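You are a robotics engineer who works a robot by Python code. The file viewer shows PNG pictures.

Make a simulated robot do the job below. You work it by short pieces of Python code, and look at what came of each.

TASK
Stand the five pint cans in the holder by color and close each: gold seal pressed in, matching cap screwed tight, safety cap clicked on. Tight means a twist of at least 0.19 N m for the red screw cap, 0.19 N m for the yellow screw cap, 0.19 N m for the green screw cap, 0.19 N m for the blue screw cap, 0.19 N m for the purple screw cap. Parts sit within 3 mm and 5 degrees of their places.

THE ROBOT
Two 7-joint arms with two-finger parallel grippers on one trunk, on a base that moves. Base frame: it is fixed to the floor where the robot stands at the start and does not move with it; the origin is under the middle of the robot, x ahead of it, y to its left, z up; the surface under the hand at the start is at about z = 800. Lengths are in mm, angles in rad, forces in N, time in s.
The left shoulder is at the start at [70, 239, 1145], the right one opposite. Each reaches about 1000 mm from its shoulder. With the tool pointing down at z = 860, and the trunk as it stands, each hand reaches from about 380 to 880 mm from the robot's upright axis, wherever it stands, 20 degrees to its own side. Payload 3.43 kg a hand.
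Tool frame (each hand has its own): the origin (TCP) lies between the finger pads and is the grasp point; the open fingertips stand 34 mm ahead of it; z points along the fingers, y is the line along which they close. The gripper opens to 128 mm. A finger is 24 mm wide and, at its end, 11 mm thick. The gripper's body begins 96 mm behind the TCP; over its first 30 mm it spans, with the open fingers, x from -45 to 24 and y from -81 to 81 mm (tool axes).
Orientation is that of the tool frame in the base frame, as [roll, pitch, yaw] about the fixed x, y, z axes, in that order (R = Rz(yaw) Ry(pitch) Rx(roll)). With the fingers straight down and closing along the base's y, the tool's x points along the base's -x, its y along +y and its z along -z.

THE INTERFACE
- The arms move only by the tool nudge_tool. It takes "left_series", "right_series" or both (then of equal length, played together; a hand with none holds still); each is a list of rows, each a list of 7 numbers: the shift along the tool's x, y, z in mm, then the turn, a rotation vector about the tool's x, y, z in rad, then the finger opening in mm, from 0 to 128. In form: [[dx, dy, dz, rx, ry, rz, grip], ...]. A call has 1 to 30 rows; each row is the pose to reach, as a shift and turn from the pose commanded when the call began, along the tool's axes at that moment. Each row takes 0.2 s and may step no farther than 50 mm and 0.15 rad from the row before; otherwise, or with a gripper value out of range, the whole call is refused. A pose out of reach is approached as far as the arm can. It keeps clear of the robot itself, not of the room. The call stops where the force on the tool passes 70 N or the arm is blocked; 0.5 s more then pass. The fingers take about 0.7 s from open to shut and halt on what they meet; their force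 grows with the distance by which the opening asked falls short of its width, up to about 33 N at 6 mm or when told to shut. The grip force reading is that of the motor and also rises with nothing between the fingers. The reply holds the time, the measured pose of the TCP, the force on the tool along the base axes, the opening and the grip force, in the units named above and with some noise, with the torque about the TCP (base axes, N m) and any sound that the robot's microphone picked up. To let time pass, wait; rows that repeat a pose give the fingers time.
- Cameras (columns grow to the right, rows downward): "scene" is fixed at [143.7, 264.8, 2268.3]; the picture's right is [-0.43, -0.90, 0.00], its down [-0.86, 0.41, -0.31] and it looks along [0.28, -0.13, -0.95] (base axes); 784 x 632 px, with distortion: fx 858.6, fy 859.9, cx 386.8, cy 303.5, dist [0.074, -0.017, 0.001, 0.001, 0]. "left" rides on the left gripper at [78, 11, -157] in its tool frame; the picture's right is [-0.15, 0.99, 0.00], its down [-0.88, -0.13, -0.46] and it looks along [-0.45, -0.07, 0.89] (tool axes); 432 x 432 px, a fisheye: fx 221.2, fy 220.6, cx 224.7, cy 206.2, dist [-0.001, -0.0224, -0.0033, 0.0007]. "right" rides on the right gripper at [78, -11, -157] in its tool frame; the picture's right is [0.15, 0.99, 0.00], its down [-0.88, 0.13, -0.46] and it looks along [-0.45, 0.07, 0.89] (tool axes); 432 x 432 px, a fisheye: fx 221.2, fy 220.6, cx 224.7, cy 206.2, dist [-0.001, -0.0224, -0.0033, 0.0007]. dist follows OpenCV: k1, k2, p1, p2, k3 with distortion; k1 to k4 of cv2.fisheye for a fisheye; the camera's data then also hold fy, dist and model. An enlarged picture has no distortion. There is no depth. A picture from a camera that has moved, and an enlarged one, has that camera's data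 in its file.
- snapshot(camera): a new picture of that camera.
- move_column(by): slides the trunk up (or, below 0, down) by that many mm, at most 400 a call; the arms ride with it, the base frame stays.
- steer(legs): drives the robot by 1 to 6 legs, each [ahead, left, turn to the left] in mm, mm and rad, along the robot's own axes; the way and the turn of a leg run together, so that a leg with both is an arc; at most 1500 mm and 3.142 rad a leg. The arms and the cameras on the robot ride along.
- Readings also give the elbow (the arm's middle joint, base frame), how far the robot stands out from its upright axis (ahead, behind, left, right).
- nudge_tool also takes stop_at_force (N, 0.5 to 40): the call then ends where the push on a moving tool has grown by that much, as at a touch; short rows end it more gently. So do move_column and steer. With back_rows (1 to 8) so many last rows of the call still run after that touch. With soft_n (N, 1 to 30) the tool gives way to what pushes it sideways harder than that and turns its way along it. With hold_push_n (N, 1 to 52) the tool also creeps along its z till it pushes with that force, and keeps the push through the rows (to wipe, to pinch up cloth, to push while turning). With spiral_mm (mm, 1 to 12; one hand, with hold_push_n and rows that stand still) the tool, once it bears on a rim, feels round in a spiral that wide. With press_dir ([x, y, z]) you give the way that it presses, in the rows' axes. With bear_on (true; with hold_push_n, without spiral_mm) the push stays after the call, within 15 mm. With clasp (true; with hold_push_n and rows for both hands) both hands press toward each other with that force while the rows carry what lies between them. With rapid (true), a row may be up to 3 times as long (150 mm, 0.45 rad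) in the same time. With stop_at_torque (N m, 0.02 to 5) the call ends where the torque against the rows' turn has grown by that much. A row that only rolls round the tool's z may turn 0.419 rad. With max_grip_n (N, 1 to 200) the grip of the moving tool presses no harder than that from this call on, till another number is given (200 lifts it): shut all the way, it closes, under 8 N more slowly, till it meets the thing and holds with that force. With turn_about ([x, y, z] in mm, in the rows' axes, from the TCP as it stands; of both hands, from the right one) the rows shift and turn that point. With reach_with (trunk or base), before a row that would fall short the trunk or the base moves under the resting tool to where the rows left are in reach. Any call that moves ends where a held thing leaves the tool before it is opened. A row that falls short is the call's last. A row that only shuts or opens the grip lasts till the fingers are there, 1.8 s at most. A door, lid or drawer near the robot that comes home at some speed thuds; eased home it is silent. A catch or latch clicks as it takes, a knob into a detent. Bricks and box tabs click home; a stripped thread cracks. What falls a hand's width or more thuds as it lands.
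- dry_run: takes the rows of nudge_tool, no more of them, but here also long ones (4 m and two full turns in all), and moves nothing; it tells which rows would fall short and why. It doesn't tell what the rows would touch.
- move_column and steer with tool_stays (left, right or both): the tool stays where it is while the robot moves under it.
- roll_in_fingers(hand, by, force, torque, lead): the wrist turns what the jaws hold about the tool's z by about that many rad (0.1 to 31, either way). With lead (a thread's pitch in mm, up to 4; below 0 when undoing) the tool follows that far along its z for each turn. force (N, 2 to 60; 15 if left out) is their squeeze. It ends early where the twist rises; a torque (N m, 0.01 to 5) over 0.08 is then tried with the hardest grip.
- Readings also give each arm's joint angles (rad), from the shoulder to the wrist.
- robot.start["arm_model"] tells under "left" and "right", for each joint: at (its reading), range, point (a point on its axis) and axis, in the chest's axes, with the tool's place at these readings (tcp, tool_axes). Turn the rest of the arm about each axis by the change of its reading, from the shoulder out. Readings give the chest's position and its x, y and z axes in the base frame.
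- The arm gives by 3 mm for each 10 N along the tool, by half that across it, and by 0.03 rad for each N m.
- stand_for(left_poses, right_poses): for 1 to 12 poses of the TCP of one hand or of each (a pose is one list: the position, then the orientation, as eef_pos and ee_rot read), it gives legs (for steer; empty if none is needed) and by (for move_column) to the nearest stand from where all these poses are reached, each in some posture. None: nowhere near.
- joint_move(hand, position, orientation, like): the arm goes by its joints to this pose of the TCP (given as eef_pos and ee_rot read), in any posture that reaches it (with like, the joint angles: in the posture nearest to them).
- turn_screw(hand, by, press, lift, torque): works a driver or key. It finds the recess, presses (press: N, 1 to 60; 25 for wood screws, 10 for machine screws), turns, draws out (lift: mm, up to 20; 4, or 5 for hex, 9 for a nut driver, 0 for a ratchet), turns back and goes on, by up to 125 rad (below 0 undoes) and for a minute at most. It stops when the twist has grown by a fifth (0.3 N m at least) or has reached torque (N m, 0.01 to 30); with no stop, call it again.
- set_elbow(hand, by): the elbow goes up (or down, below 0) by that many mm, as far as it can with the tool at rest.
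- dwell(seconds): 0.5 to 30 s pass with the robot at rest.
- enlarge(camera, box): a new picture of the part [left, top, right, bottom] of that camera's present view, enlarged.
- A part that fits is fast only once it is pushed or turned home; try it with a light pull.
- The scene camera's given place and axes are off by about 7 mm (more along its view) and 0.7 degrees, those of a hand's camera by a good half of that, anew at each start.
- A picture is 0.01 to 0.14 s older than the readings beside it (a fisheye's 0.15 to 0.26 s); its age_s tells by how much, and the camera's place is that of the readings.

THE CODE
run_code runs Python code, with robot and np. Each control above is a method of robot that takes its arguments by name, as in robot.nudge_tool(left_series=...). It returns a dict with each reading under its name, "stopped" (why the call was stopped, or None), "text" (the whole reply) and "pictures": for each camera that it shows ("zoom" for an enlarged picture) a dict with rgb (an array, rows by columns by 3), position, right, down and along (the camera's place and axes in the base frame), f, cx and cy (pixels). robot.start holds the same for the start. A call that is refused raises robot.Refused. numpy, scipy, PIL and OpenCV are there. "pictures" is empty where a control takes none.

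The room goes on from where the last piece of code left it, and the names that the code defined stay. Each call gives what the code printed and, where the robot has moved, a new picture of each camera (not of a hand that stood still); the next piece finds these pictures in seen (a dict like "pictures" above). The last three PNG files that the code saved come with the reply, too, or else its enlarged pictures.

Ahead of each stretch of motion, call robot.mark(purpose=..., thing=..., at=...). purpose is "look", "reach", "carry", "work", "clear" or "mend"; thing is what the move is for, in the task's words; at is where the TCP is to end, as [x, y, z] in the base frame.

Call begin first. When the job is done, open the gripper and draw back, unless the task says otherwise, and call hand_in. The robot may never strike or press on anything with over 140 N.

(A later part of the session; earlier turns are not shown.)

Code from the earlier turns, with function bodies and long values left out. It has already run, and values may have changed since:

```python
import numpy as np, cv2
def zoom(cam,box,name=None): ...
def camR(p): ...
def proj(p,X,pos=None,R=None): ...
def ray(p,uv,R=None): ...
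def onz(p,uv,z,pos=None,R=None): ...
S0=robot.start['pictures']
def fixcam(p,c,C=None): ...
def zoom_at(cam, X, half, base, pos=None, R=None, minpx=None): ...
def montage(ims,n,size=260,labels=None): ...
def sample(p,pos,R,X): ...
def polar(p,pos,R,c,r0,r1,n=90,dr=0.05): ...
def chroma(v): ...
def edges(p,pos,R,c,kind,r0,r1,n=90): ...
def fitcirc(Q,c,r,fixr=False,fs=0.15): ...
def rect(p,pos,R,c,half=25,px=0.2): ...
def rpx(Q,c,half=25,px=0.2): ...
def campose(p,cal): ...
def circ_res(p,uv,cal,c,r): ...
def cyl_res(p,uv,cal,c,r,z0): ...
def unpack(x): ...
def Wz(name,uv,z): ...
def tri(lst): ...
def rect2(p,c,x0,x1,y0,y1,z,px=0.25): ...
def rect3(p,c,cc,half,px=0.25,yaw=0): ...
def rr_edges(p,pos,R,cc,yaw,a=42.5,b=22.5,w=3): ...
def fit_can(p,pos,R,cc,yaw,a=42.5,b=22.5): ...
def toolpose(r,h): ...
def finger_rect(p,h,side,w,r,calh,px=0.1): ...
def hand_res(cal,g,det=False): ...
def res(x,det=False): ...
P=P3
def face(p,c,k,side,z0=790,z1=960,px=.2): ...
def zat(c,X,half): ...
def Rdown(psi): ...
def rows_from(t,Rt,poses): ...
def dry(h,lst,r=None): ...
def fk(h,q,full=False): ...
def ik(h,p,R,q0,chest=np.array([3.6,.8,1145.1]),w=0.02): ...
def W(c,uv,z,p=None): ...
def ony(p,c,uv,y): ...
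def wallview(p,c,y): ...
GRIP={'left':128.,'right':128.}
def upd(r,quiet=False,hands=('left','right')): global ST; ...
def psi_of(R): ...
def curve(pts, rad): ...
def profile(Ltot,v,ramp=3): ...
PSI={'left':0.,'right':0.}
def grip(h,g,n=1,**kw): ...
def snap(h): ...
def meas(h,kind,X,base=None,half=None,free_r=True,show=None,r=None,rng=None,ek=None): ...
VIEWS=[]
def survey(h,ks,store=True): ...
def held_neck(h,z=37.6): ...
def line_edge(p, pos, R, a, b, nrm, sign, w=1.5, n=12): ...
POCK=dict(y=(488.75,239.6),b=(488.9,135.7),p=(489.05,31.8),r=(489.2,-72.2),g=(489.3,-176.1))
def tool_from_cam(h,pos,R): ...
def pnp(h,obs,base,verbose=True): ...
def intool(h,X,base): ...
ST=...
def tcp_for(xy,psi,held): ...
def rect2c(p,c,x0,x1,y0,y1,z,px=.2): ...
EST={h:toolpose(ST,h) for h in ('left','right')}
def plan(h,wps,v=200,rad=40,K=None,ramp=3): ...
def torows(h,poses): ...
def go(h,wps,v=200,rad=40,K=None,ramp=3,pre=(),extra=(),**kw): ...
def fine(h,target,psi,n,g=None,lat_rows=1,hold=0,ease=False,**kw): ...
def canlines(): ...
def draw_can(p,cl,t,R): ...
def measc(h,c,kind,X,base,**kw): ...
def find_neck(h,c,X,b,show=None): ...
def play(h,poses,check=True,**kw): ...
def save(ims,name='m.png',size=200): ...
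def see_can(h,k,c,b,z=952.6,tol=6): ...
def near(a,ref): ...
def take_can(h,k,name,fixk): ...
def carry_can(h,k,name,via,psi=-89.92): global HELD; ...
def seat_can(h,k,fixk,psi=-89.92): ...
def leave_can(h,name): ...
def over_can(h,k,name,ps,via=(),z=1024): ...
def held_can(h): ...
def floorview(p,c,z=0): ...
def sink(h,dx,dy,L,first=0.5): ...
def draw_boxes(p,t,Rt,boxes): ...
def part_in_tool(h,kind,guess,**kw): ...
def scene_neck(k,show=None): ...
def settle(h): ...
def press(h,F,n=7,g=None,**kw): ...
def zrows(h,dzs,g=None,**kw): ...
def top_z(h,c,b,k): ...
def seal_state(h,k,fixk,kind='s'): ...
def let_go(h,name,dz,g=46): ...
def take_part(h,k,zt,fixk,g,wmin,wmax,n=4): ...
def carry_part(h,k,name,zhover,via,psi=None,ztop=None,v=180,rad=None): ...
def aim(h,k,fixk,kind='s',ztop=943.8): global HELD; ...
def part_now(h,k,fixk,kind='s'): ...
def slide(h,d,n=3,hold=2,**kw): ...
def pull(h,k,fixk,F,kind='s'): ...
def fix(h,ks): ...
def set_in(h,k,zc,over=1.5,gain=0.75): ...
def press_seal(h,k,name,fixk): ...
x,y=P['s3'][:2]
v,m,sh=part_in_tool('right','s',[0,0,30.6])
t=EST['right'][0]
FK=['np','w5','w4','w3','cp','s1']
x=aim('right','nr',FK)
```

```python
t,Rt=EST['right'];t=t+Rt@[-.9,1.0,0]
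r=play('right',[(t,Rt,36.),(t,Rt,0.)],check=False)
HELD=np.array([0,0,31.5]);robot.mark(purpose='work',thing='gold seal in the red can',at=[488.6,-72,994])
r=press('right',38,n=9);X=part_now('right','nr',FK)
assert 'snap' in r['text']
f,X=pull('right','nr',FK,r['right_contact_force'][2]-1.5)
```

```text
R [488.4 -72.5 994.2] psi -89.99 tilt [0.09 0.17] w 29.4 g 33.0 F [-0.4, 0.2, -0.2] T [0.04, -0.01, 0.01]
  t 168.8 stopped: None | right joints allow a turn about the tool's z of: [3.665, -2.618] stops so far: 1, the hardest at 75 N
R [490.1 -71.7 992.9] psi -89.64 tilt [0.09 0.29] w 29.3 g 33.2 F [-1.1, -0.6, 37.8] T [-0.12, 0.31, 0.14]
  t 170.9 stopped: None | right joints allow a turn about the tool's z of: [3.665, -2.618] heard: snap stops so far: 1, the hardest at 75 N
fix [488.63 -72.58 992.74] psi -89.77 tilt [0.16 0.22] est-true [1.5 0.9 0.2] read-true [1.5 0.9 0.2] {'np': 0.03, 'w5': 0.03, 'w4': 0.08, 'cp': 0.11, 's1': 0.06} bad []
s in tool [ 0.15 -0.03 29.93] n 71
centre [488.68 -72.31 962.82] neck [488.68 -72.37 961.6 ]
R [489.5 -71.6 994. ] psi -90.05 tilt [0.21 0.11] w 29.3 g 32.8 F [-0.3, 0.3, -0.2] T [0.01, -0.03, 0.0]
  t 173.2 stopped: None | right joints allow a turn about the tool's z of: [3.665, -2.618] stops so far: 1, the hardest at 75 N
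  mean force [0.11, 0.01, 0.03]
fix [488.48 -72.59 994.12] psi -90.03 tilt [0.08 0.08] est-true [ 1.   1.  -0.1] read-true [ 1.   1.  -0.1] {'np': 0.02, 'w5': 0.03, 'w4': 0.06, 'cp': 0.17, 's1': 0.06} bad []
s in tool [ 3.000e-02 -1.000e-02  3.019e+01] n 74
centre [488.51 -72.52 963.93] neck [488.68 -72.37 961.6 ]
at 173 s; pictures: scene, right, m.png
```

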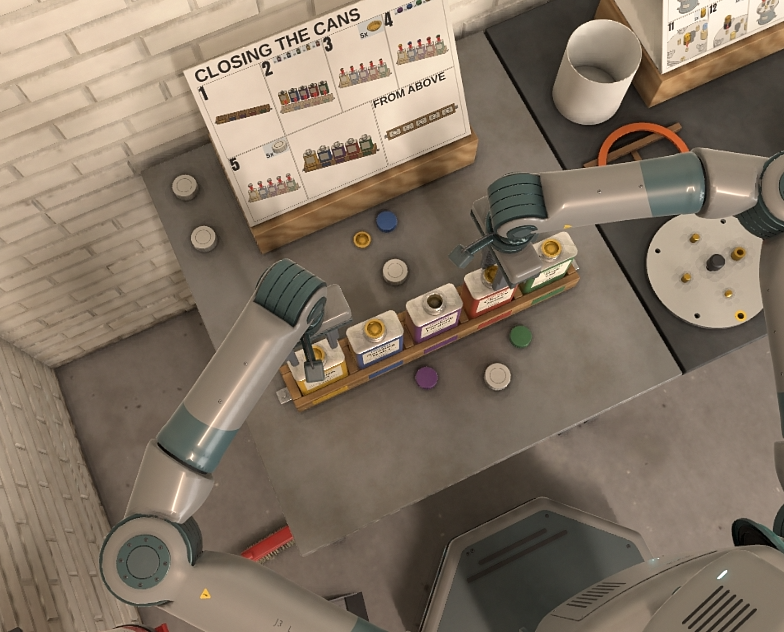

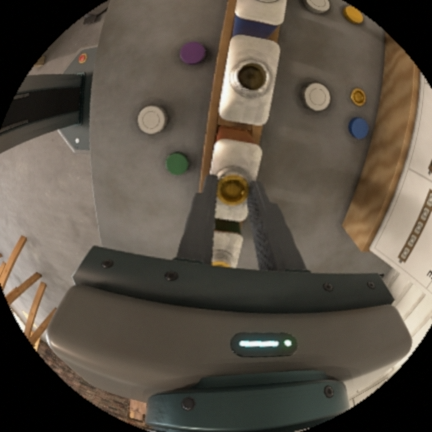

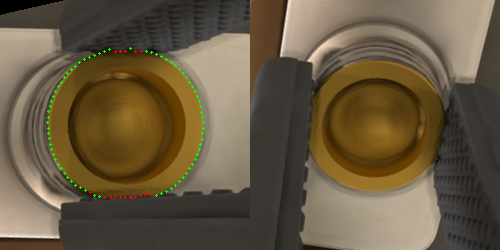

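```python
r=zrows('right',[1.5,3,3,3,3,3,3]);X=part_now('right','nr',FK)
c,b=VIEWS[-1]['c'],VIEWS[-1]['base'];x=top_z('right',c,b,'nr')
```

```text
R [489.1 -72.4 997.8] psi -89.93 tilt [0.26 0.23] w 29.2 g 33.1 F [0.6, 1.1, -4.8] T [0.07, -0.11, 0.03]
  t 174.7 stopped: None | right joints allow a turn about the tool's z of: [3.665, -2.618] stops so far: 1, the hardest at 75 N
  mean force [0.62, 0.3, -2.98]
fix [487.78 -73.52 997.85] psi -89.95 tilt [0.24 0.13] est-true [ 1.3  1.1 -0. ] read-true [ 1.3  1.1 -0. ] {'np': 0.04, 'w5': 0.03, 'w4': 0.11, 'cp': 0.08, 's1': 0.08} bad []
s in tool [-1.400e-01  3.000e-02  3.058e+01] n 74
centre [487.94 -73.58 967.27] neck [488.68 -72.37 961.6 ]
can top [488.4  -74.98   1.54  43.94  23.64] rise by size 5.2
at 175 s; pictures: scene, right, m.png
```

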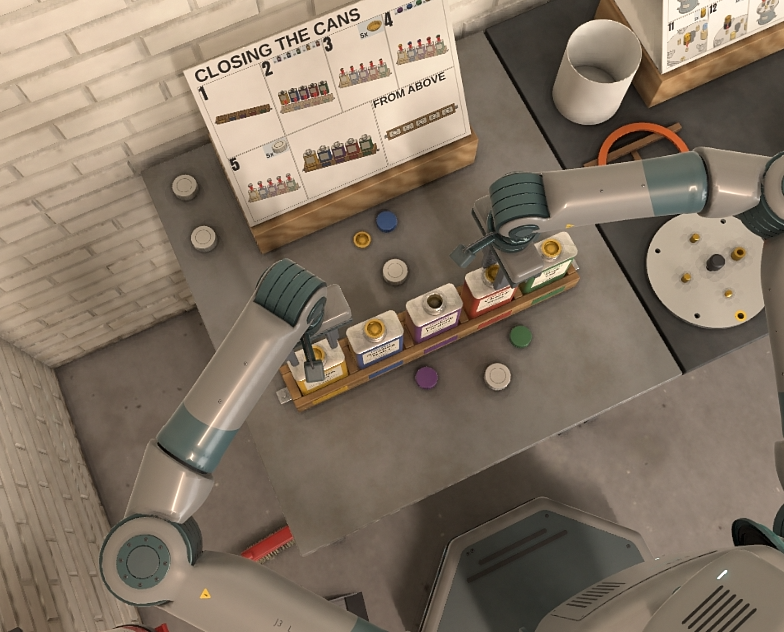

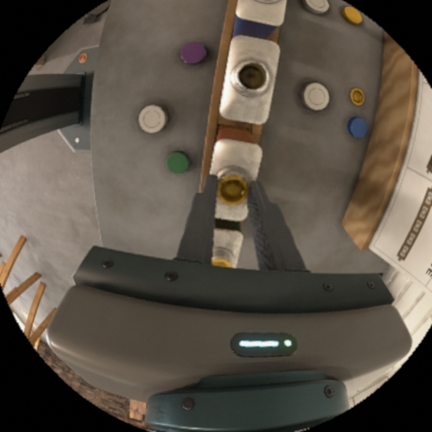

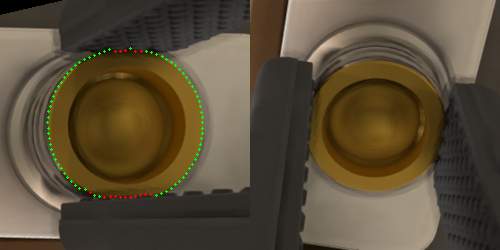

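```python
r=let_go('right','gold seal in the red can',6.3,44)
t=EST['right'][0];r=go('right',[(t[0],t[1],1022)],v=120,ramp=2)
robot.mark(purpose='reach',thing='far gold seal and screw caps',at=[t[0]+150,t[1],1022])
r=upd(robot.steer(legs=[[150,0,0]]))
for h in ('left','right'): EST[h]=toolpose(ST,h)
print(ST['robot x, y, heading'],ST['chest position']);save([snap('right')['rgb']],size=60)
```

```text
R [487.8 -72.4 992.7] psi -89.93 tilt [0.26 0.23] w 44.3 g 0.1 F [-0.8, -0.5, 0.2] T [0.01, 0.0, 0.02]
  t 176.3 stopped: None | right joints allow a turn about the tool's z of: [3.665, -2.618] stops so far: 1, the hardest at 75 N
R [ 489.4  -71.9 1022.6] psi -89.87 tilt [-0.38  0.34] w 44.3 g 0.0 F [-0.2, 0.7, 0.4] T [0.0, -0.01, 0.0]
  t 177.5 stopped: None | right joints allow a turn about the tool's z of: [3.84, -2.618] stops so far: 1, the hardest at 75 N
L [ 637.6  239.7 1032.1] psi 0.09 tilt [ 0.   -0.32] w 51.8 g 0.1 F [-1.2, 0.6, 0.4] T [0.02, -0.01, -0.01]
R [ 637.5  -73.4 1023.5] psi -89.93 tilt [-0.32  0.34] w 44.3 g 0.1 F [0.4, 0.7, 0.5] T [0.01, -0.03, -0.01]
  t 179.8 stopped: None | stops so far: 1, the hardest at 75 N
[29.0, 2.6, 0.0] [36.7, 1.0, 1146.5]
at 180 s; pictures: scene, right, left, m.png
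```

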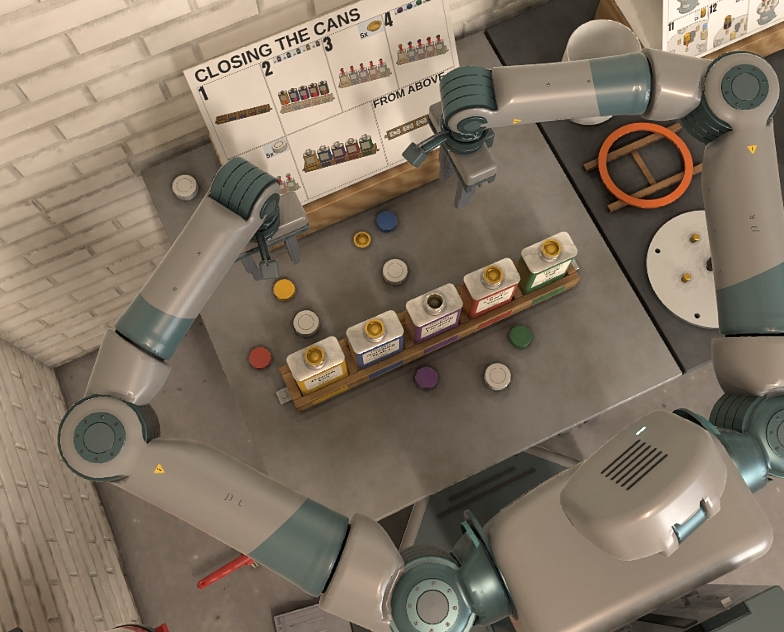

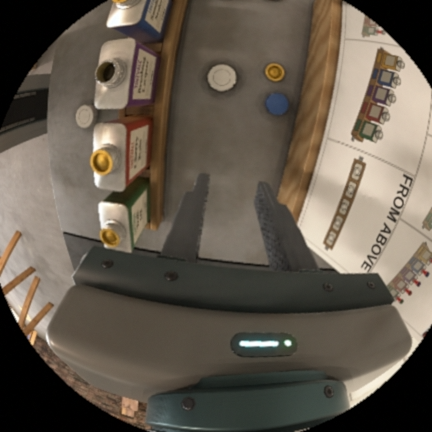

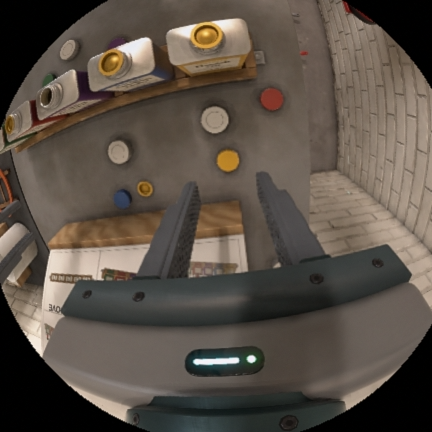

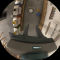

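```python
def scene_seals(ks):
    sh=[]
    for k in ks:
        m=meas('scene','s',np.r_[P['n'+k][:2],962.7],S0['scene'],show=sh);print(k,m['c'].round(2),'r %.2f'%m['r'],m['n'],(m['c'][:2]-POCK[k]).round(2))
        if m['n']>65: P['s'+k]=m['c'].copy();P['n'+k][:2]=m['c'][:2]
    return sh
sh=scene_seals('ybrg');save(sh,'a1.png',160)
c,b=fix('right',['w4','s1','np','sr','w5','cb'])
x,y=P['s1'][:2];robot.mark(purpose='reach',thing='gold seal',at=[x,y,838])
r=go('right',[(x-4,y-6,900,-45,44),(x,y,849,-45,44)],v=180,rad=30,ramp=4);r=settle('right')
take_part('right','s1',31.0,['s1','w4','w3','cb','cy'],39,28.3,32)
v,m,sh=part_in_tool('right','s',[0,0,30.6]);HELD=v.copy();save(sh,size=200)
```

```text
y [488.08 239.39 962.7 ] r 15.53 90 [-0.67 -0.21]
b [488.01 136.85 962.7 ] r 15.51 90 [-0.89  1.15]
r [488.59 -71.46 962.7 ] r 15.54 90 [-0.61  0.74]
g [ 489.57 -176.24  962.7 ] r 15.53 87 [ 0.27 -0.14]
fix [ 638.79  -73.82 1021.75] psi -89.97 tilt [-0.44  0.23] est-true [-1.3  0.4  1.7] read-true [-1.3  0.4  1.7] {'w4': 0.09, 's1': 0.08, 'np': 0.02, 'sr': 0.04, 'w5': 0.04, 'cb': 0.09} bad []
R [689.9  74.  848.3] psi -45.18 tilt [-0.1   0.23] w 44.3 g 0.0 F [0.3, 0.5, -1.0] T [0.01, -0.05, -0.04]
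  t 182.8 stopped: None | right joints allow a turn about the tool's z of: [4.189, -1.745] stops so far: 1, the hardest at 75 N
R [689.8  74.1 848.1] psi -45.18 tilt [-0.06  0.27] w 44.3 g 0.0 F [0.4, 0.2, 0.2] T [0.02, 0.0, 0.01]
  t 183.3 stopped: None | stops so far: 1, the hardest at 75 N
fix [689.69  72.25 850.03] psi -45.12 tilt [-0.04  0.3 ] est-true [ 1.  -0.6 -1. ] read-true [ 0.1  1.9 -1.9] {'s1': 0.05, 'w4': 0.05, 'cy': 0.1} bad ['cb']
s1 moved [0.05 0.01] n 90 r 15.46
R [692.3  73.3 838.5] psi -44.78 tilt [ 0.14 -0.1 ] w 39.3 g 0.1 F [0.4, 0.5, -0.4] T [-0.02, 0.01, -0.02]
  t 184.7 stopped: None | right joints allow a turn about the tool's z of: [4.189, -1.745] stops so far: 1, the hardest at 75 N
R [693.   74.3 837.3] psi -44.78 tilt [ 0.06 -0.19] w 29.2 g 32.9 F [0.0, 0.9, -0.5] T [0.02, -0.01, -0.01]
  t 185.3 stopped: None | right joints allow a turn about the tool's z of: [4.189, -1.745] stops so far: 1, the hardest at 75 N
s in tool [-0.79  0.23 31.78] n 67
at 185 s; pictures: scene, right, a1.png, m.png
```

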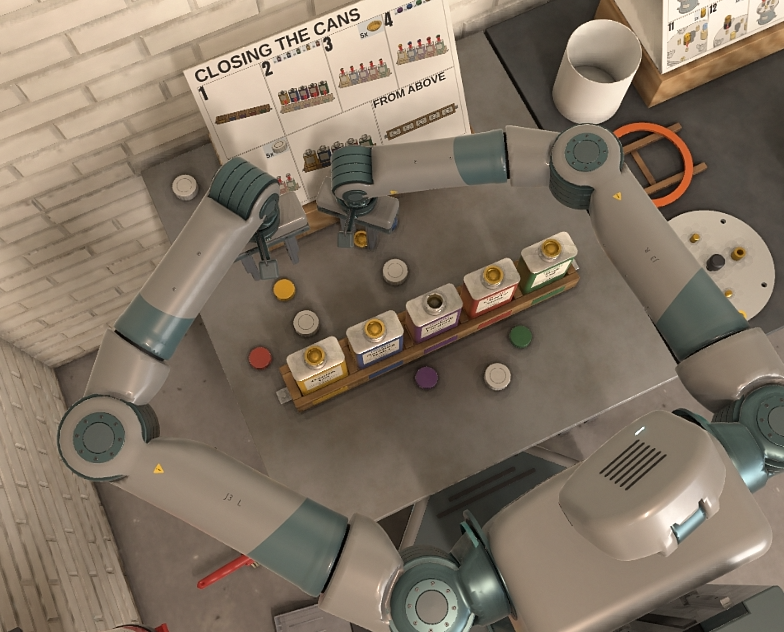

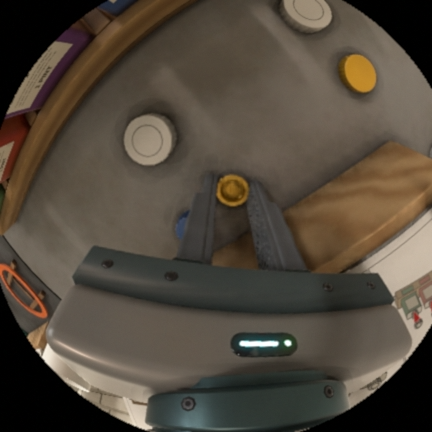

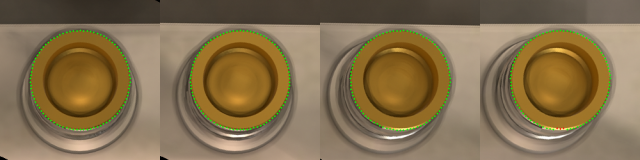

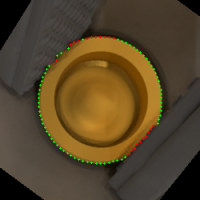

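```python
t=EST['right'][0]
carry_part('right','np','gold seal for the purple can',1006,[(t[0],t[1],870),(565,46,1022,-15)],psi=0,rad=[25,40],ztop=1022)
FK=['sb','sr','sy','sg','w5','cp','cg']
x=aim('right','np',FK)
assert np.linalg.norm(x[:2]-P['np'][:2])<1.5
```

```text
R [ 487.6   32.1 1006.4] psi 0.09 tilt [ 0.23 -0.21] w 29.2 g 33.2 F [-0.5, -0.1, -0.1] T [-0.01, -0.02, 0.02]
  t 188.6 stopped: None | right joints allow a turn about the tool's z of: [5.411, -1.571] stops so far: 1, the hardest at 75 N
R [ 487.5   31.8 1006.3] psi -0.03 tilt [ 0.23 -0.21] w 29.2 g 33.2 F [-0.1, -0.4, 0.1] T [0.02, -0.01, -0.01]
  t 189.1 stopped: None | stops so far: 1, the hardest at 75 N
fix [ 487.41   30.89 1006.71] psi 0.10 tilt [ 0.18 -0.19] est-true [ 0.3  0.7 -0.7] read-true [ 0.1  0.9 -0.4] {'sb': 0.07, 'sr': 0.04, 'sy': 0.06, 'sg': 0.07, 'w5': 0.04, 'cp': 0.09} bad ['cg']
s in tool [-0.73  0.04 31.58] n 63
part [488.24  30.83 975.12] neck [488.5   31.85 961.6 ] can top [488.59  31.79   1.57  42.96  23.25]
at 189 s; pictures: scene, right, m.png
```

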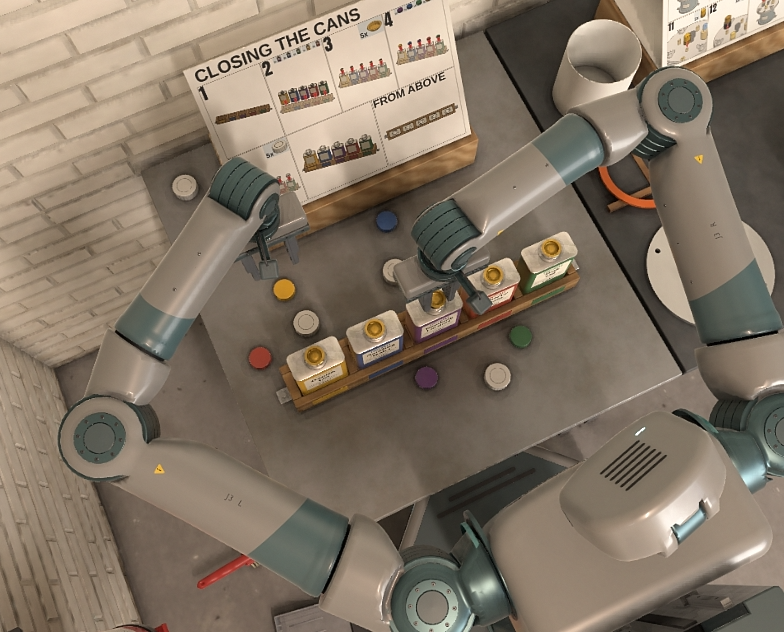

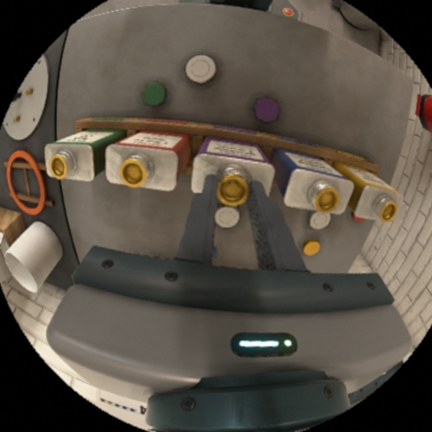

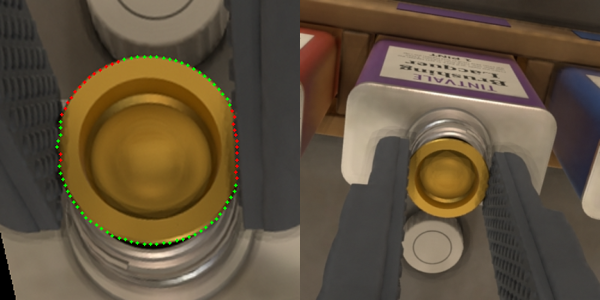

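```python
f,X=press_seal('right','np','gold seal in the purple can',FK)
```

```text
R [489.2  32.6 994.6] psi -0.03 tilt [ 0.23 -0.32] w 29.2 g 32.8 F [0.0, -0.8, 5.6] T [-0.03, 0.06, -0.03]
  t 191.0 stopped: None | right joints allow a turn about the tool's z of: [5.411, -1.571] stops so far: 1, the hardest at 75 N
fix [488.43  32.17 994.64] psi 0.10 tilt [ 0.18 -0.24] est-true [-0.7 -0.6 -1.3] read-true [ 0.8  0.4 -0. ] {'sb': 0.06, 'sr': 0.03, 'sy': 0.09, 'sg': 0.08, 'w5': 0.05, 'cp': 0.09} bad ['cg']
s in tool [-0.75  0.1  31.5 ] n 62
centre [489.28  32.14 963.15] neck [488.5   31.85 961.6 ]
R [488.5  32.7 992.1] psi 0.32 tilt [ 0.57 -0.03] w 29.3 g 33.5 F [-3.2, -3.8, 37.7] T [-0.12, 0.14, 0.17]
  t 192.8 stopped: None | right joints allow a turn about the tool's z of: [5.236, -1.571] heard: snap stops so far: 1, the hardest at 75 N
fix [488.31  32.02 992.44] psi 0.35 tilt [ 0.46 -0.06] est-true [ 0.2  0.7 -0.3] read-true [ 0.2  0.7 -0.3] {'sb': 0.07, 'sr': 0.02, 'sy': 0.1, 'sg': 0.09, 'w5': 0.05, 'cp': 0.09} bad ['cg']
s in tool [-0.11 -0.04 29.95] n 72
centre [488.66  31.95 962.49] neck [488.5   31.85 961.6 ]
R [490.1  32.8 996.1] psi 0.32 tilt [ 0.12 -0.26] w 29.2 g 32.6 F [0.7, 0.6, -5.6] T [-0.02, -0.01, 0.13]
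  t 194.5 stopped: None | right joints allow a turn about the tool's z of: [5.411, -1.571] stops so far: 1, the hardest at 75 N
  mean force [-0.54, -0.08, -4.14]
fix [488.68  32.87 996.67] psi 0.28 tilt [ 0.14 -0.25] est-true [ 1.4 -0.1 -0.6] read-true [ 1.4 -0.1 -0.6] {'sb': 0.05, 'sr': 0.01, 'sy': 0.09, 'sg': 0.1, 'w5': 0.04, 'cp': 0.1} bad ['cg']
s in tool [-0.14 -0.04 30.32] n 71
centre [488.89  32.7  966.36] neck [488.5   31.85 961.6 ]
at 195 s; pictures: scene, right, m.png
```

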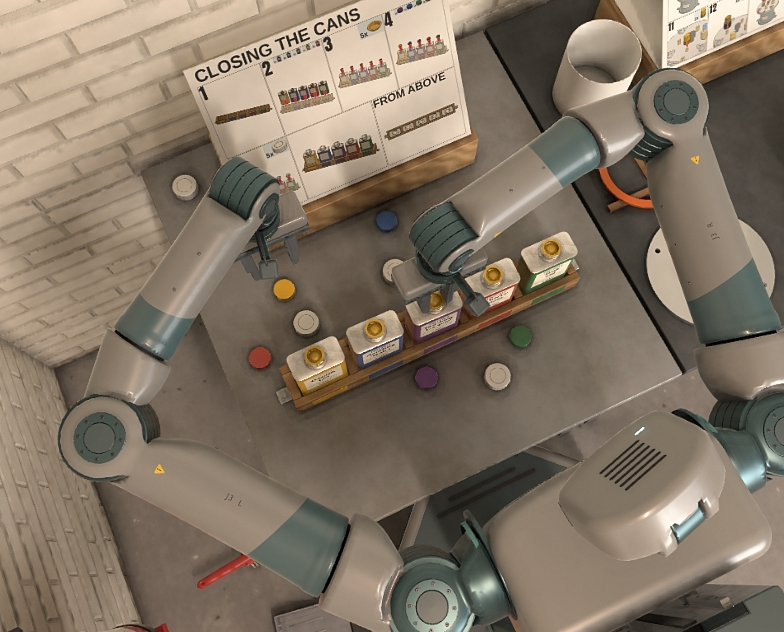

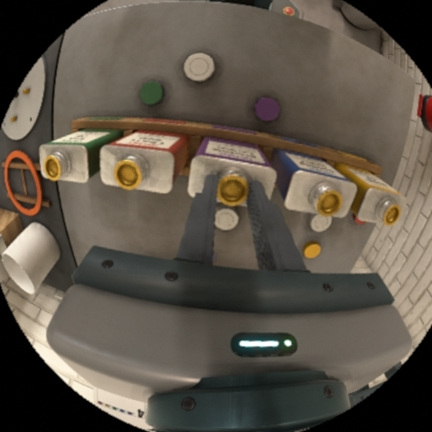

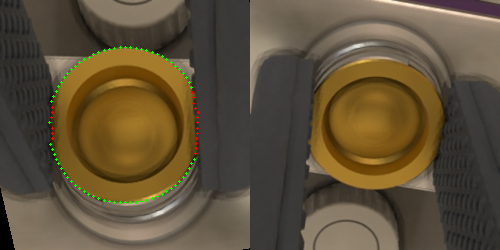

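```python
r=let_go('right','gold seal in the purple can',5.8,44)
t=EST['right'][0];x,y=P['cp'][:2];robot.mark(purpose='reach',thing='purple screw cap',at=[x,y,839])
r=go('right',[(t[0],t[1],1014),(x,y,1012,0,52),(x,y,857,0,52)],v=180,rad=[12,30],ramp=4);r=settle('right')
c,b=fix('right',['cp','w5','cg']);sh=[];m=measc('right',c,'c',P['cp'],b,show=sh);print(m['c']-P['cp'],m['n']);save(sh+[m['p']['rgb']],size=400)
```

```text
R [489.3  33.2 991.5] psi -0.03 tilt [ 0.11 -0.21] w 44.3 g 0.0 F [-1.0, 0.6, 0.2] T [-0.03, 0.01, -0.02]
  t 195.6 stopped: None | right joints allow a turn about the tool's z of: [5.411, -1.571] stops so far: 1, the hardest at 75 N
R [411.8  79.9 859. ] psi -0.21 tilt [-0.46  0.04] w 52.0 g 0.1 F [-0.8, 0.1, -0.2] T [-0.02, 0.0, 0.02]
  t 198.3 stopped: None | right joints allow a turn about the tool's z of: [4.014, -1.745] stops so far: 1, the hardest at 75 N
R [412.   79.8 858.9] psi -0.21 tilt [-0.46  0.04] w 52.0 g 0.1 F [-0.1, -0.2, -0.7] T [0.01, 0.0, 0.03]
  t 198.8 stopped: None | stops so far: 1, the hardest at 75 N
fix [412.31  78.44 860.36] psi -0.20 tilt [-0.5   0.17] est-true [-1.4 -0.5 -3.4] read-true [-0.3  1.4 -1.5] {'cp': 0.13, 'w5': 0.03, 'cg': 0.09} bad []
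[-0.08001026  0.12986992  0.        ] 84
at 199 s; pictures: scene, right, m.png
```

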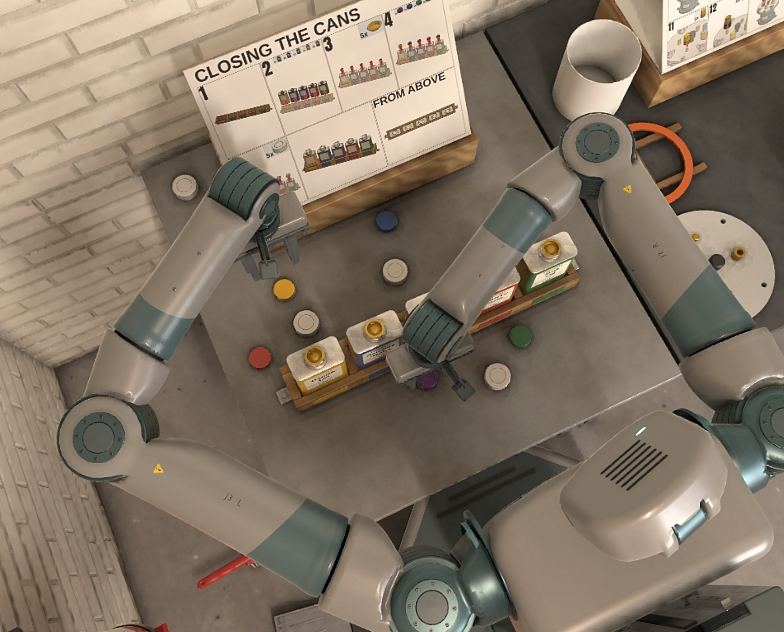

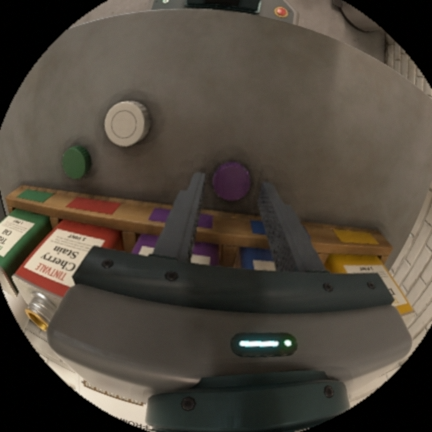

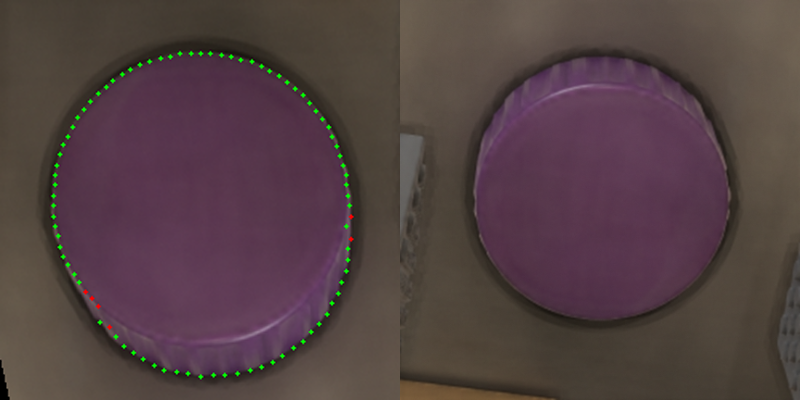

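```python
def cap_in_tool(h,k,fixk,zt=None):
    c,b=fix(h,fixk);t,Rt=EST[h];sh=[]
    X=P[k] if zt is None else t+Rt@np.array([HELD[0],HELD[1],zt])
    m=measc(h,c,k[0],X,b,show=sh);v=Rt.T@(m['c']-t);print(k,'in tool',v.round(2),m['n']);save(sh,size=200);return v
def take_cap(h,k,zt,fixk,g,wmin,wmax):
    t,Rt=EST[h];ps=np.degrees(PSI[h]);X=P[k]+[0,0,zt]
    r=fine(h,X,ps,6,g=g,lat_rows=2,ease=True,hold=2,stop_at_force=5);assert not r['stopped']
    v=cap_in_tool(h,k,fixk);assert np.linalg.norm(v[:2])<4
    t,Rt=EST[h];t=t+Rt@[v[0]*.8,v[1]*.8,0]
    r=play(h,[(t,Rt,g-3.),(t,Rt,0.)],check=False);assert wmin<r[h+'_width']<wmax
    return cap_in_tool(h,k,[q for q in fixk if q!=k])
HELD=take_cap('right','cp',24.5,['cp','w5','cg'],48,34,38.5)
```

```text
R [411.8  77.9 837.6] psi -0.21 tilt [-0.06 -0.15] w 47.3 g 0.1 F [-0.3, -0.2, -0.7] T [0.03, -0.01, 0.0]
  t 200.6 stopped: None | right joints allow a turn about the tool's z of: [4.189, -1.92] stops so far: 1, the hardest at 75 N
fix [410.31  77.72 838.04] psi -0.17 tilt [-0.07 -0.1 ] est-true [0.6 0.2 1.3] read-true [ 1.5  0.2 -0.4] {'cp': 0.21, 'w5': 0.04, 'cg': 0.11} bad []
cp in tool [-0.39  0.27 23.18] 80
R [412.2  77.9 837.5] psi -0.21 tilt [ 0.23 -0.09] w 35.9 g 32.9 F [0.1, 0.1, 0.0] T [0.04, -0.01, 0.02]
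  t 201.9 stopped: None | right joints allow a turn about the tool's z of: [4.189, -1.92] stops so far: 1, the hardest at 75 N
fix [410.88  77.65 837.72] psi -0.20 tilt [ 0.29 -0.04] est-true [-0.3  0.3  0.3] read-true [ 1.3  0.2 -0.2] {'w5': 0.03, 'cg': 0.1} bad []
cp in tool [-0.1  -0.04 22.86] 67
at 202 s; pictures: scene, right, m.png
```

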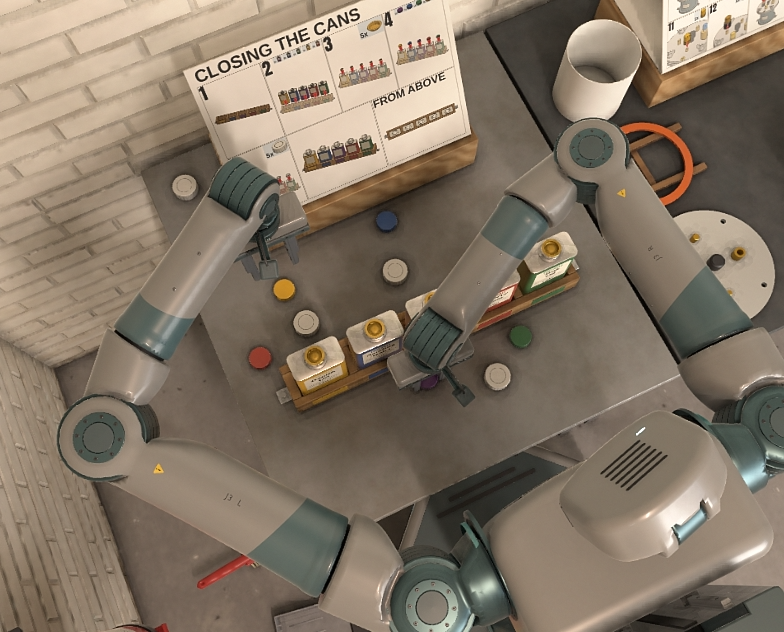

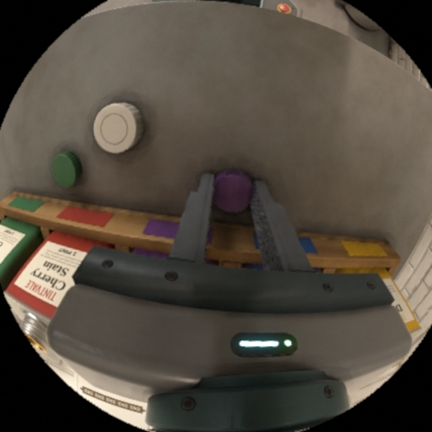

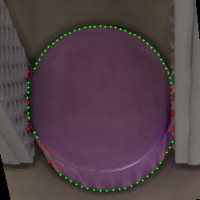

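```python
def aim2(h,k,fixk):
    c,b=fix(h,fixk);t,Rt=EST[h]
    pz=zoom_at(h,np.r_[P[k][:2],950],60,b,*campose(b,c));x=fit_can(pz,*campose(pz,c),np.r_[P[k][:2],943.8],np.pi/2,43,23)
    print('part',(t+Rt@HELD).round(2),'neck',P[k].round(2),'can top',x.round(2));save([pz['rgb']],size=400);return x
t=EST['right'][0]
carry_part('right','np','purple screw cap',1005,[(t[0],t[1],905,0),(t[0]+4,t[1]-3,1022,35)],psi=60,rad=[20,35],ztop=1022)
FK=['sb','sr','sy','sg','w5','cg','w4','w3']
x=aim2('right','np',FK)
```

```text
R [ 488.2   33.7 1004.8] psi 59.85 tilt [-0.19 -0.15] w 35.9 g 33.1 F [0.2, 0.6, -0.5] T [0.01, 0.03, -0.04]
  t 205.4 stopped: None | right joints allow a turn about the tool's z of: [6.283, -0.524] stops so far: 1, the hardest at 75 N
R [ 488.2   33.6 1004.6] psi 59.85 tilt [-0.19 -0.15] w 35.9 g 33.8 F [0.2, -0.6, 0.6] T [-0.01, 0.06, -0.02]
  t 205.9 stopped: None | stops so far: 1, the hardest at 75 N
fix [ 487.41   32.97 1005.19] psi 59.91 tilt [-0.16 -0.03] est-true [ 1.  -1.2 -0.2] read-true [ 0.8  0.6 -0.6] {'sr': 0.07, 'w5': 0.03, 'w4': 0.04, 'w3': 0.02} bad ['sb', 'sy', 'cg']
part [487.43  33.03 982.33] neck [488.5   31.85 961.6 ] can top [488.57  32.59   1.55  43.    23.03]
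at 206 s; pictures: scene, right, m.png
```

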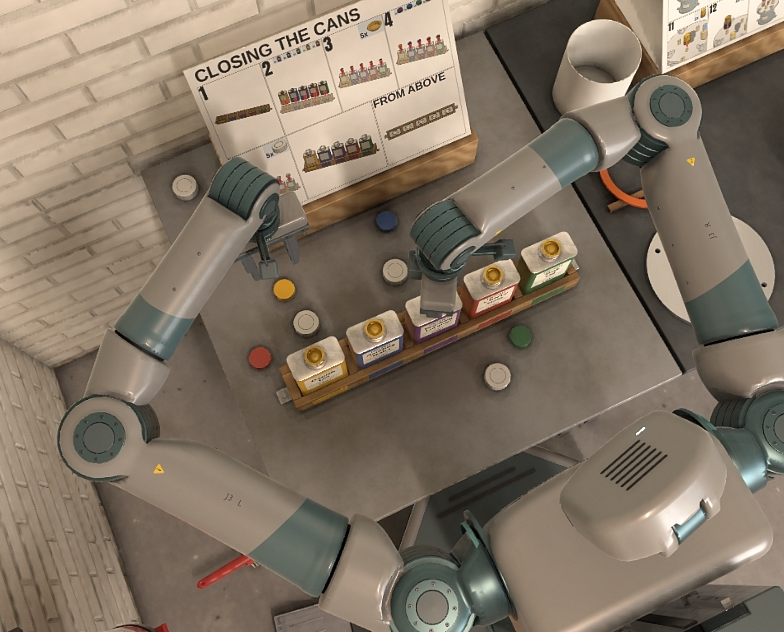

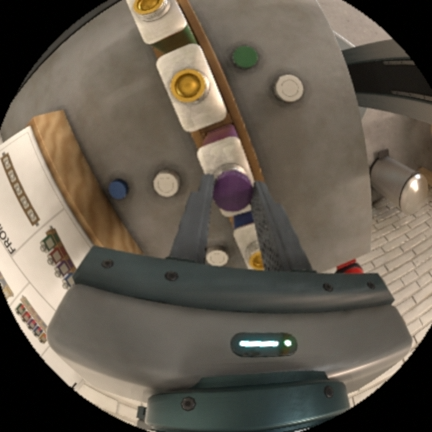

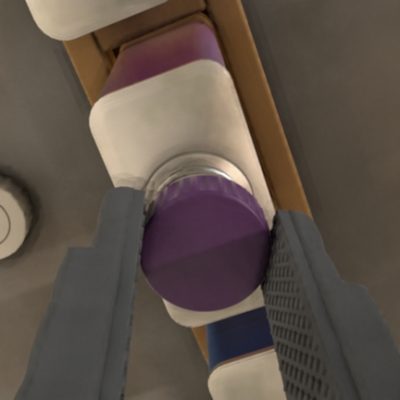

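```python
P['np'][:2]=x[:2]
def lower_on(h,k,ztop,F=6,gain=.85,step=2.0):
    t,Rt=EST[h];psi=np.degrees(PSI[h]);tx=tcp_for(P[k][:2],psi,HELD);tx=t[:2]+gain*(tx-t[:2]);z0=t[2];z1=ztop+HELD[2]
    n=int(np.ceil((z0-z1)/step));zs=np.linspace(z0,z1,n+1)[1:]
    return play(h,[(np.r_[tx,z],Rdown(PSI[h]),0.) for z in list(zs)+[z1]],check=False,stop_at_force=F)
r=lower_on('right','np',963)
FK=['sr','w5','w4','w3','cg'];x=aim2('right','np',FK)
```

```text
R [488.6  31.8 998.5] psi 60.14 tilt [0.19 0.03] w 35.9 g 32.8 F [-0.7, -0.4, 1.3] T [0.04, 0.04, 0.01]
  t 207.7 stopped: stopped in row 6 (right hand): the force on the tool changed by as much as was asked; the commanded pose now lies on the row's line, as far along as the tool got | right joints allow a turn about the tool's z of: [6.283, -0.524] stops so far: 1, the hardest at 75 N stopped in row 6 (right hand): the force on the tool changed by as much as was asked; the commanded pose now lies on the row's line, as far along as the tool got
fix [488.11  30.94 999.66] psi 60.27 tilt [0.13 0.1 ] est-true [ 0.5  0.9 -1.2] read-true [ 0.5  0.9 -1.2] {'sr': 0.07, 'w5': 0.02, 'w4': 0.02, 'w3': 0.02} bad ['cg']
part [488.25  31.05 976.8 ] neck [488.57  32.59 961.6 ] can top [488.67  32.71   1.54  43.05  23.04]
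at 208 s; pictures: scene, right, m.png
```

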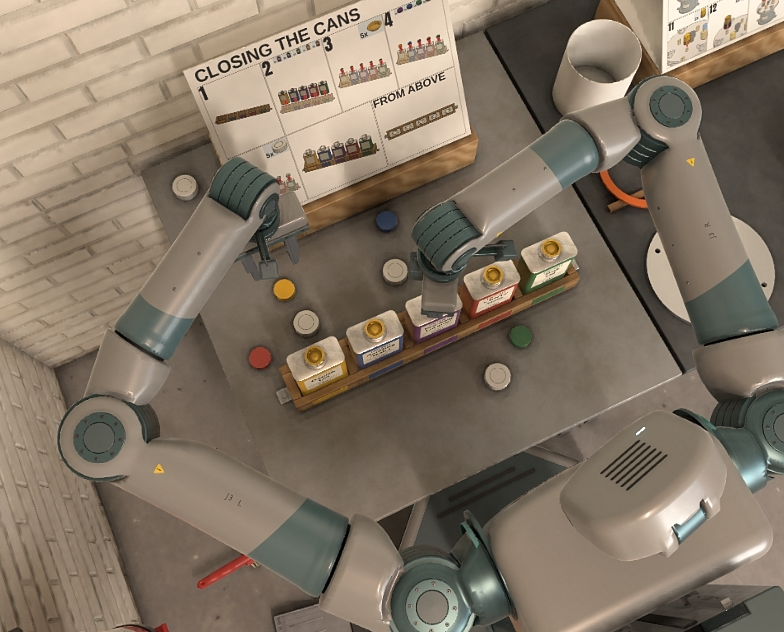

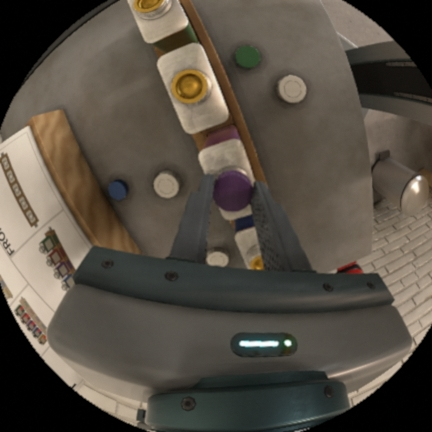

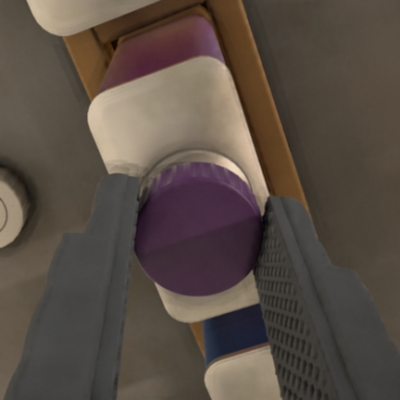

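```python
P['np'][:2]=x[:2]
r=lower_on('right','np',963,gain=1.0,step=1.6)
x=aim2('right','np',FK)
```

```text
R [490.5  33.3 991.5] psi 60.14 tilt [0.09 0.08] w 36.0 g 33.2 F [-0.8, -0.1, 0.6] T [-0.01, 0.02, -0.01]
  t 209.7 stopped: stopped in row 8 (right hand): the force on the tool changed by as much as was asked; the commanded pose now lies on the row's line, as far along as the tool got | right joints allow a turn about the tool's z of: [6.283, -0.524] stops so far: 1, the hardest at 75 N stopped in row 8 (right hand): the force on the tool changed by as much as was asked; the commanded pose now lies on the row's line, as far along as the tool got
fix [489.06  32.93 993.4 ] psi 60.25 tilt [0.15 0.07] est-true [ 1.4  0.4 -1.9] read-true [ 1.4  0.4 -1.9] {'sr': 0.06, 'w5': 0.04, 'w4': 0.04, 'w3': 0.03} bad ['cg']
part [489.2   33.03 970.54] neck [488.67  32.71 961.6 ] can top [489.25  32.93   1.56  43.05  23.05]
at 210 s; pictures: scene, right, m.png
```

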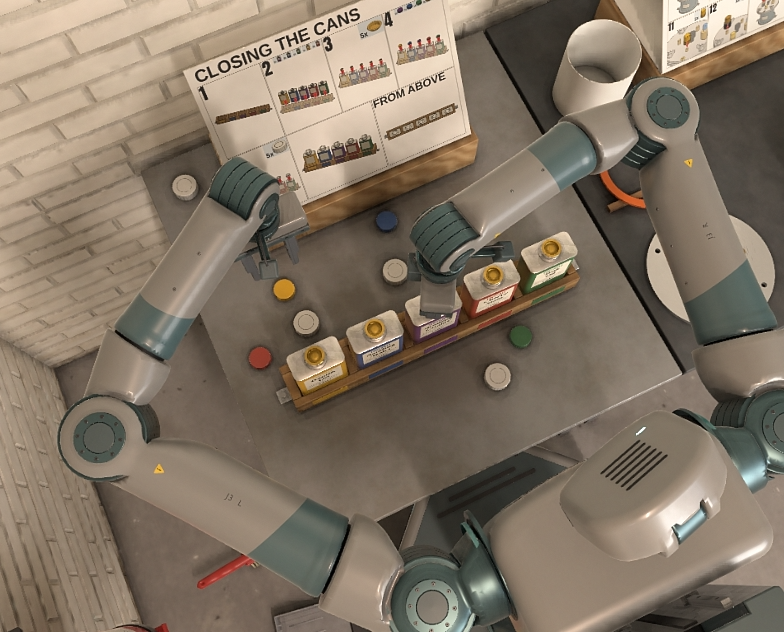

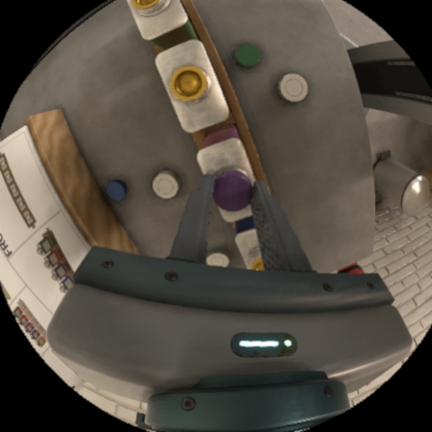

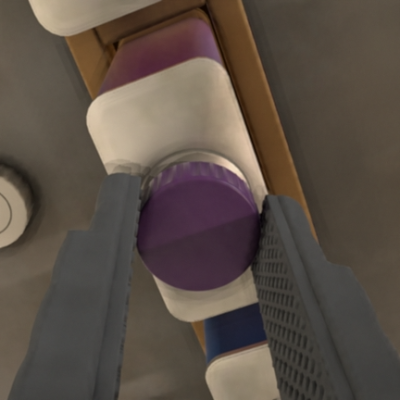

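```python
def turn(h,ang,rate,push=5,stop=0.12,ramp=2,**kw):
    ss=profile(ang,rate*5,ramp);assert len(ss)<=30,len(ss)
    rows=[[0,0,0,0,0,float(a),GRIP[h]] for a in ss]
    p0=psi_of(toolpose(ST,h)[1]);z0=ST[h+'_eef_pos'][2]
    r=robot.nudge_tool(**{h+'_series':rows},**({'hold_push_n':push} if push else {}),stop_at_torque=stop,**kw);upd(r,False,(h,))
    EST[h]=toolpose(ST,h);p1=psi_of(EST[h][1]);d=(p0-p1+0.3)%(2*np.pi)-0.3;PSI[h]-=d
    print('  turned %.2f rad, dz %.1f, psi now %.0f'%(d,ST[h+'_eef_pos'][2]-z0,np.degrees(PSI[h])),ST[h+'_joint angles']);return r,d
robot.mark(purpose='work',thing='purple screw cap',at=[489,33,988])
r,d=turn('right',5.2,0.22,max_grip_n=22)
FK=['sb','sr','sy','sg','w5','cg','w4','w3'];x=aim2('right','np',FK)
```

```text
R [488.9  32.6 989.5] psi 122.36 tilt [0.02 0.15] w 36.0 g 20.4 F [0.1, 0.4, 4.3] T [-0.09, 0.05, 0.03]
  t 215.5 stopped: None | right joints allow a turn about the tool's z of: [1.222, -5.76] stops so far: 1, the hardest at 75 N
  turned 5.20 rad, dz -2.0, psi now -238 [1.96, 0.211, -1.773, 1.995, -1.267, 1.314, 2.714]
fix [488.78  33.   990.09] psi 123.49 tilt [-0.05  0.03] est-true [ 0.1 -0.4 -0.6] read-true [ 0.1 -0.4 -0.6] {'sr': 0.03, 'sg': 0.1, 'w5': 0.09, 'w4': 0.1, 'w3': 0.03} bad ['sb', 'sy', 'cg']
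part [488.74  33.12 967.23] neck [488.67  32.71 961.6 ] can top [489.    32.97   1.55  42.94  22.98]
at 215 s; pictures: scene, right, m.png
```

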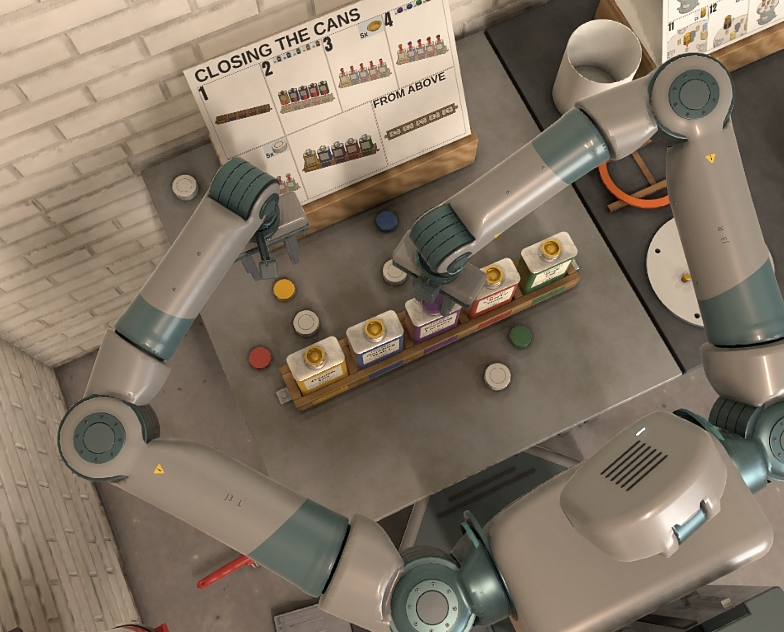

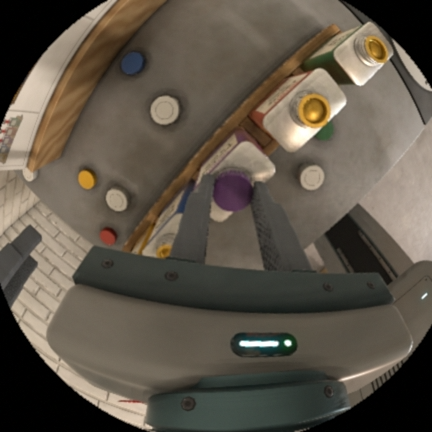

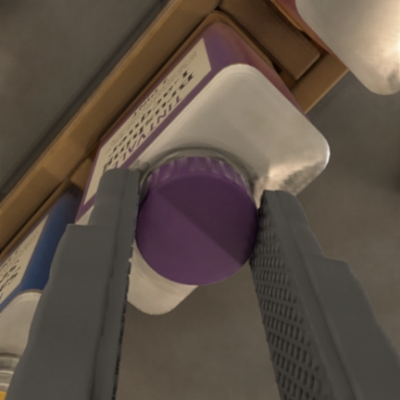

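```python
def rewind(h,ang,g=48,lift=2.2):
    ss=profile(ang,0.41*5,2)
    rows=[[0,0,-lift,0,0,0,0.],[0,0,-lift,0,0,0,float(g)]]+[[0,0,-lift,0,0,float(-a),float(g)] for a in ss]
    r=robot.nudge_tool(**{h+'_series':rows});upd(r,False,(h,));assert not r['stopped']
    GRIP[h]=float(g);PSI[h]+=ang;EST[h]=toolpose(ST,h);return r
r=rewind('right',5.2)
r=grip('right',0);assert 34<r['right_width']<38.5
r,d=turn('right',5.2,0.2)
x=aim2('right','np',FK)
```

```text
R [489.7  32.9 990.2] psi 60.19 tilt [-0.21 -0.08] w 48.1 g 0.1 F [0.0, -0.3, 0.2] T [0.0, 0.02, -0.03]
  t 219.8 stopped: None | right joints allow a turn about the tool's z of: [6.283, -0.524] stops so far: 1, the hardest at 75 N
R [489.8  33.3 990.3] psi 60.14 tilt [-0.08 -0.22] w 36.0 g 18.9 F [-1.5, -0.1, 0.8] T [0.08, 0.16, 0.0]
  t 220.9 stopped: None | right joints allow a turn about the tool's z of: [6.283, -0.524] stops so far: 1, the hardest at 75 N
R [489.   32.9 987.3] psi -78.70 tilt [-0.08  0.22] w 36.0 g 19.3 F [-2.7, 0.3, -0.2] T [0.07, 0.08, -0.29]
  t 224.4 stopped: stopped in row 15 (right hand): the torque grew by the amount asked; the commanded pose is now the measured one | right joints allow a turn about the tool's z of: [4.014, -2.967] stops so far: 1, the hardest at 75 N stopped in row 15 (right hand): the torque grew by the amount asked; the commanded pose is now the measured one
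  turned 2.42 rad, dz -3.0, psi now -79 [1.705, 0.225, -1.499, 1.997, -1.412, 1.606, 0.012]
fix [488.09  34.37 988.97] psi -78.70 tilt [-0.01  0.23] est-true [ 0.9 -1.5 -1.7] read-true [ 0.9 -1.5 -1.7] {} bad ['sb', 'sr', 'sg', 'w5', 'cg', 'w4', 'w3']
part [488.06  34.35 966.11] neck [488.67  32.71 961.6 ] can top [488.16  33.47   1.67  43.21  23.11]
at 224 s; pictures: scene, right, m.png
```

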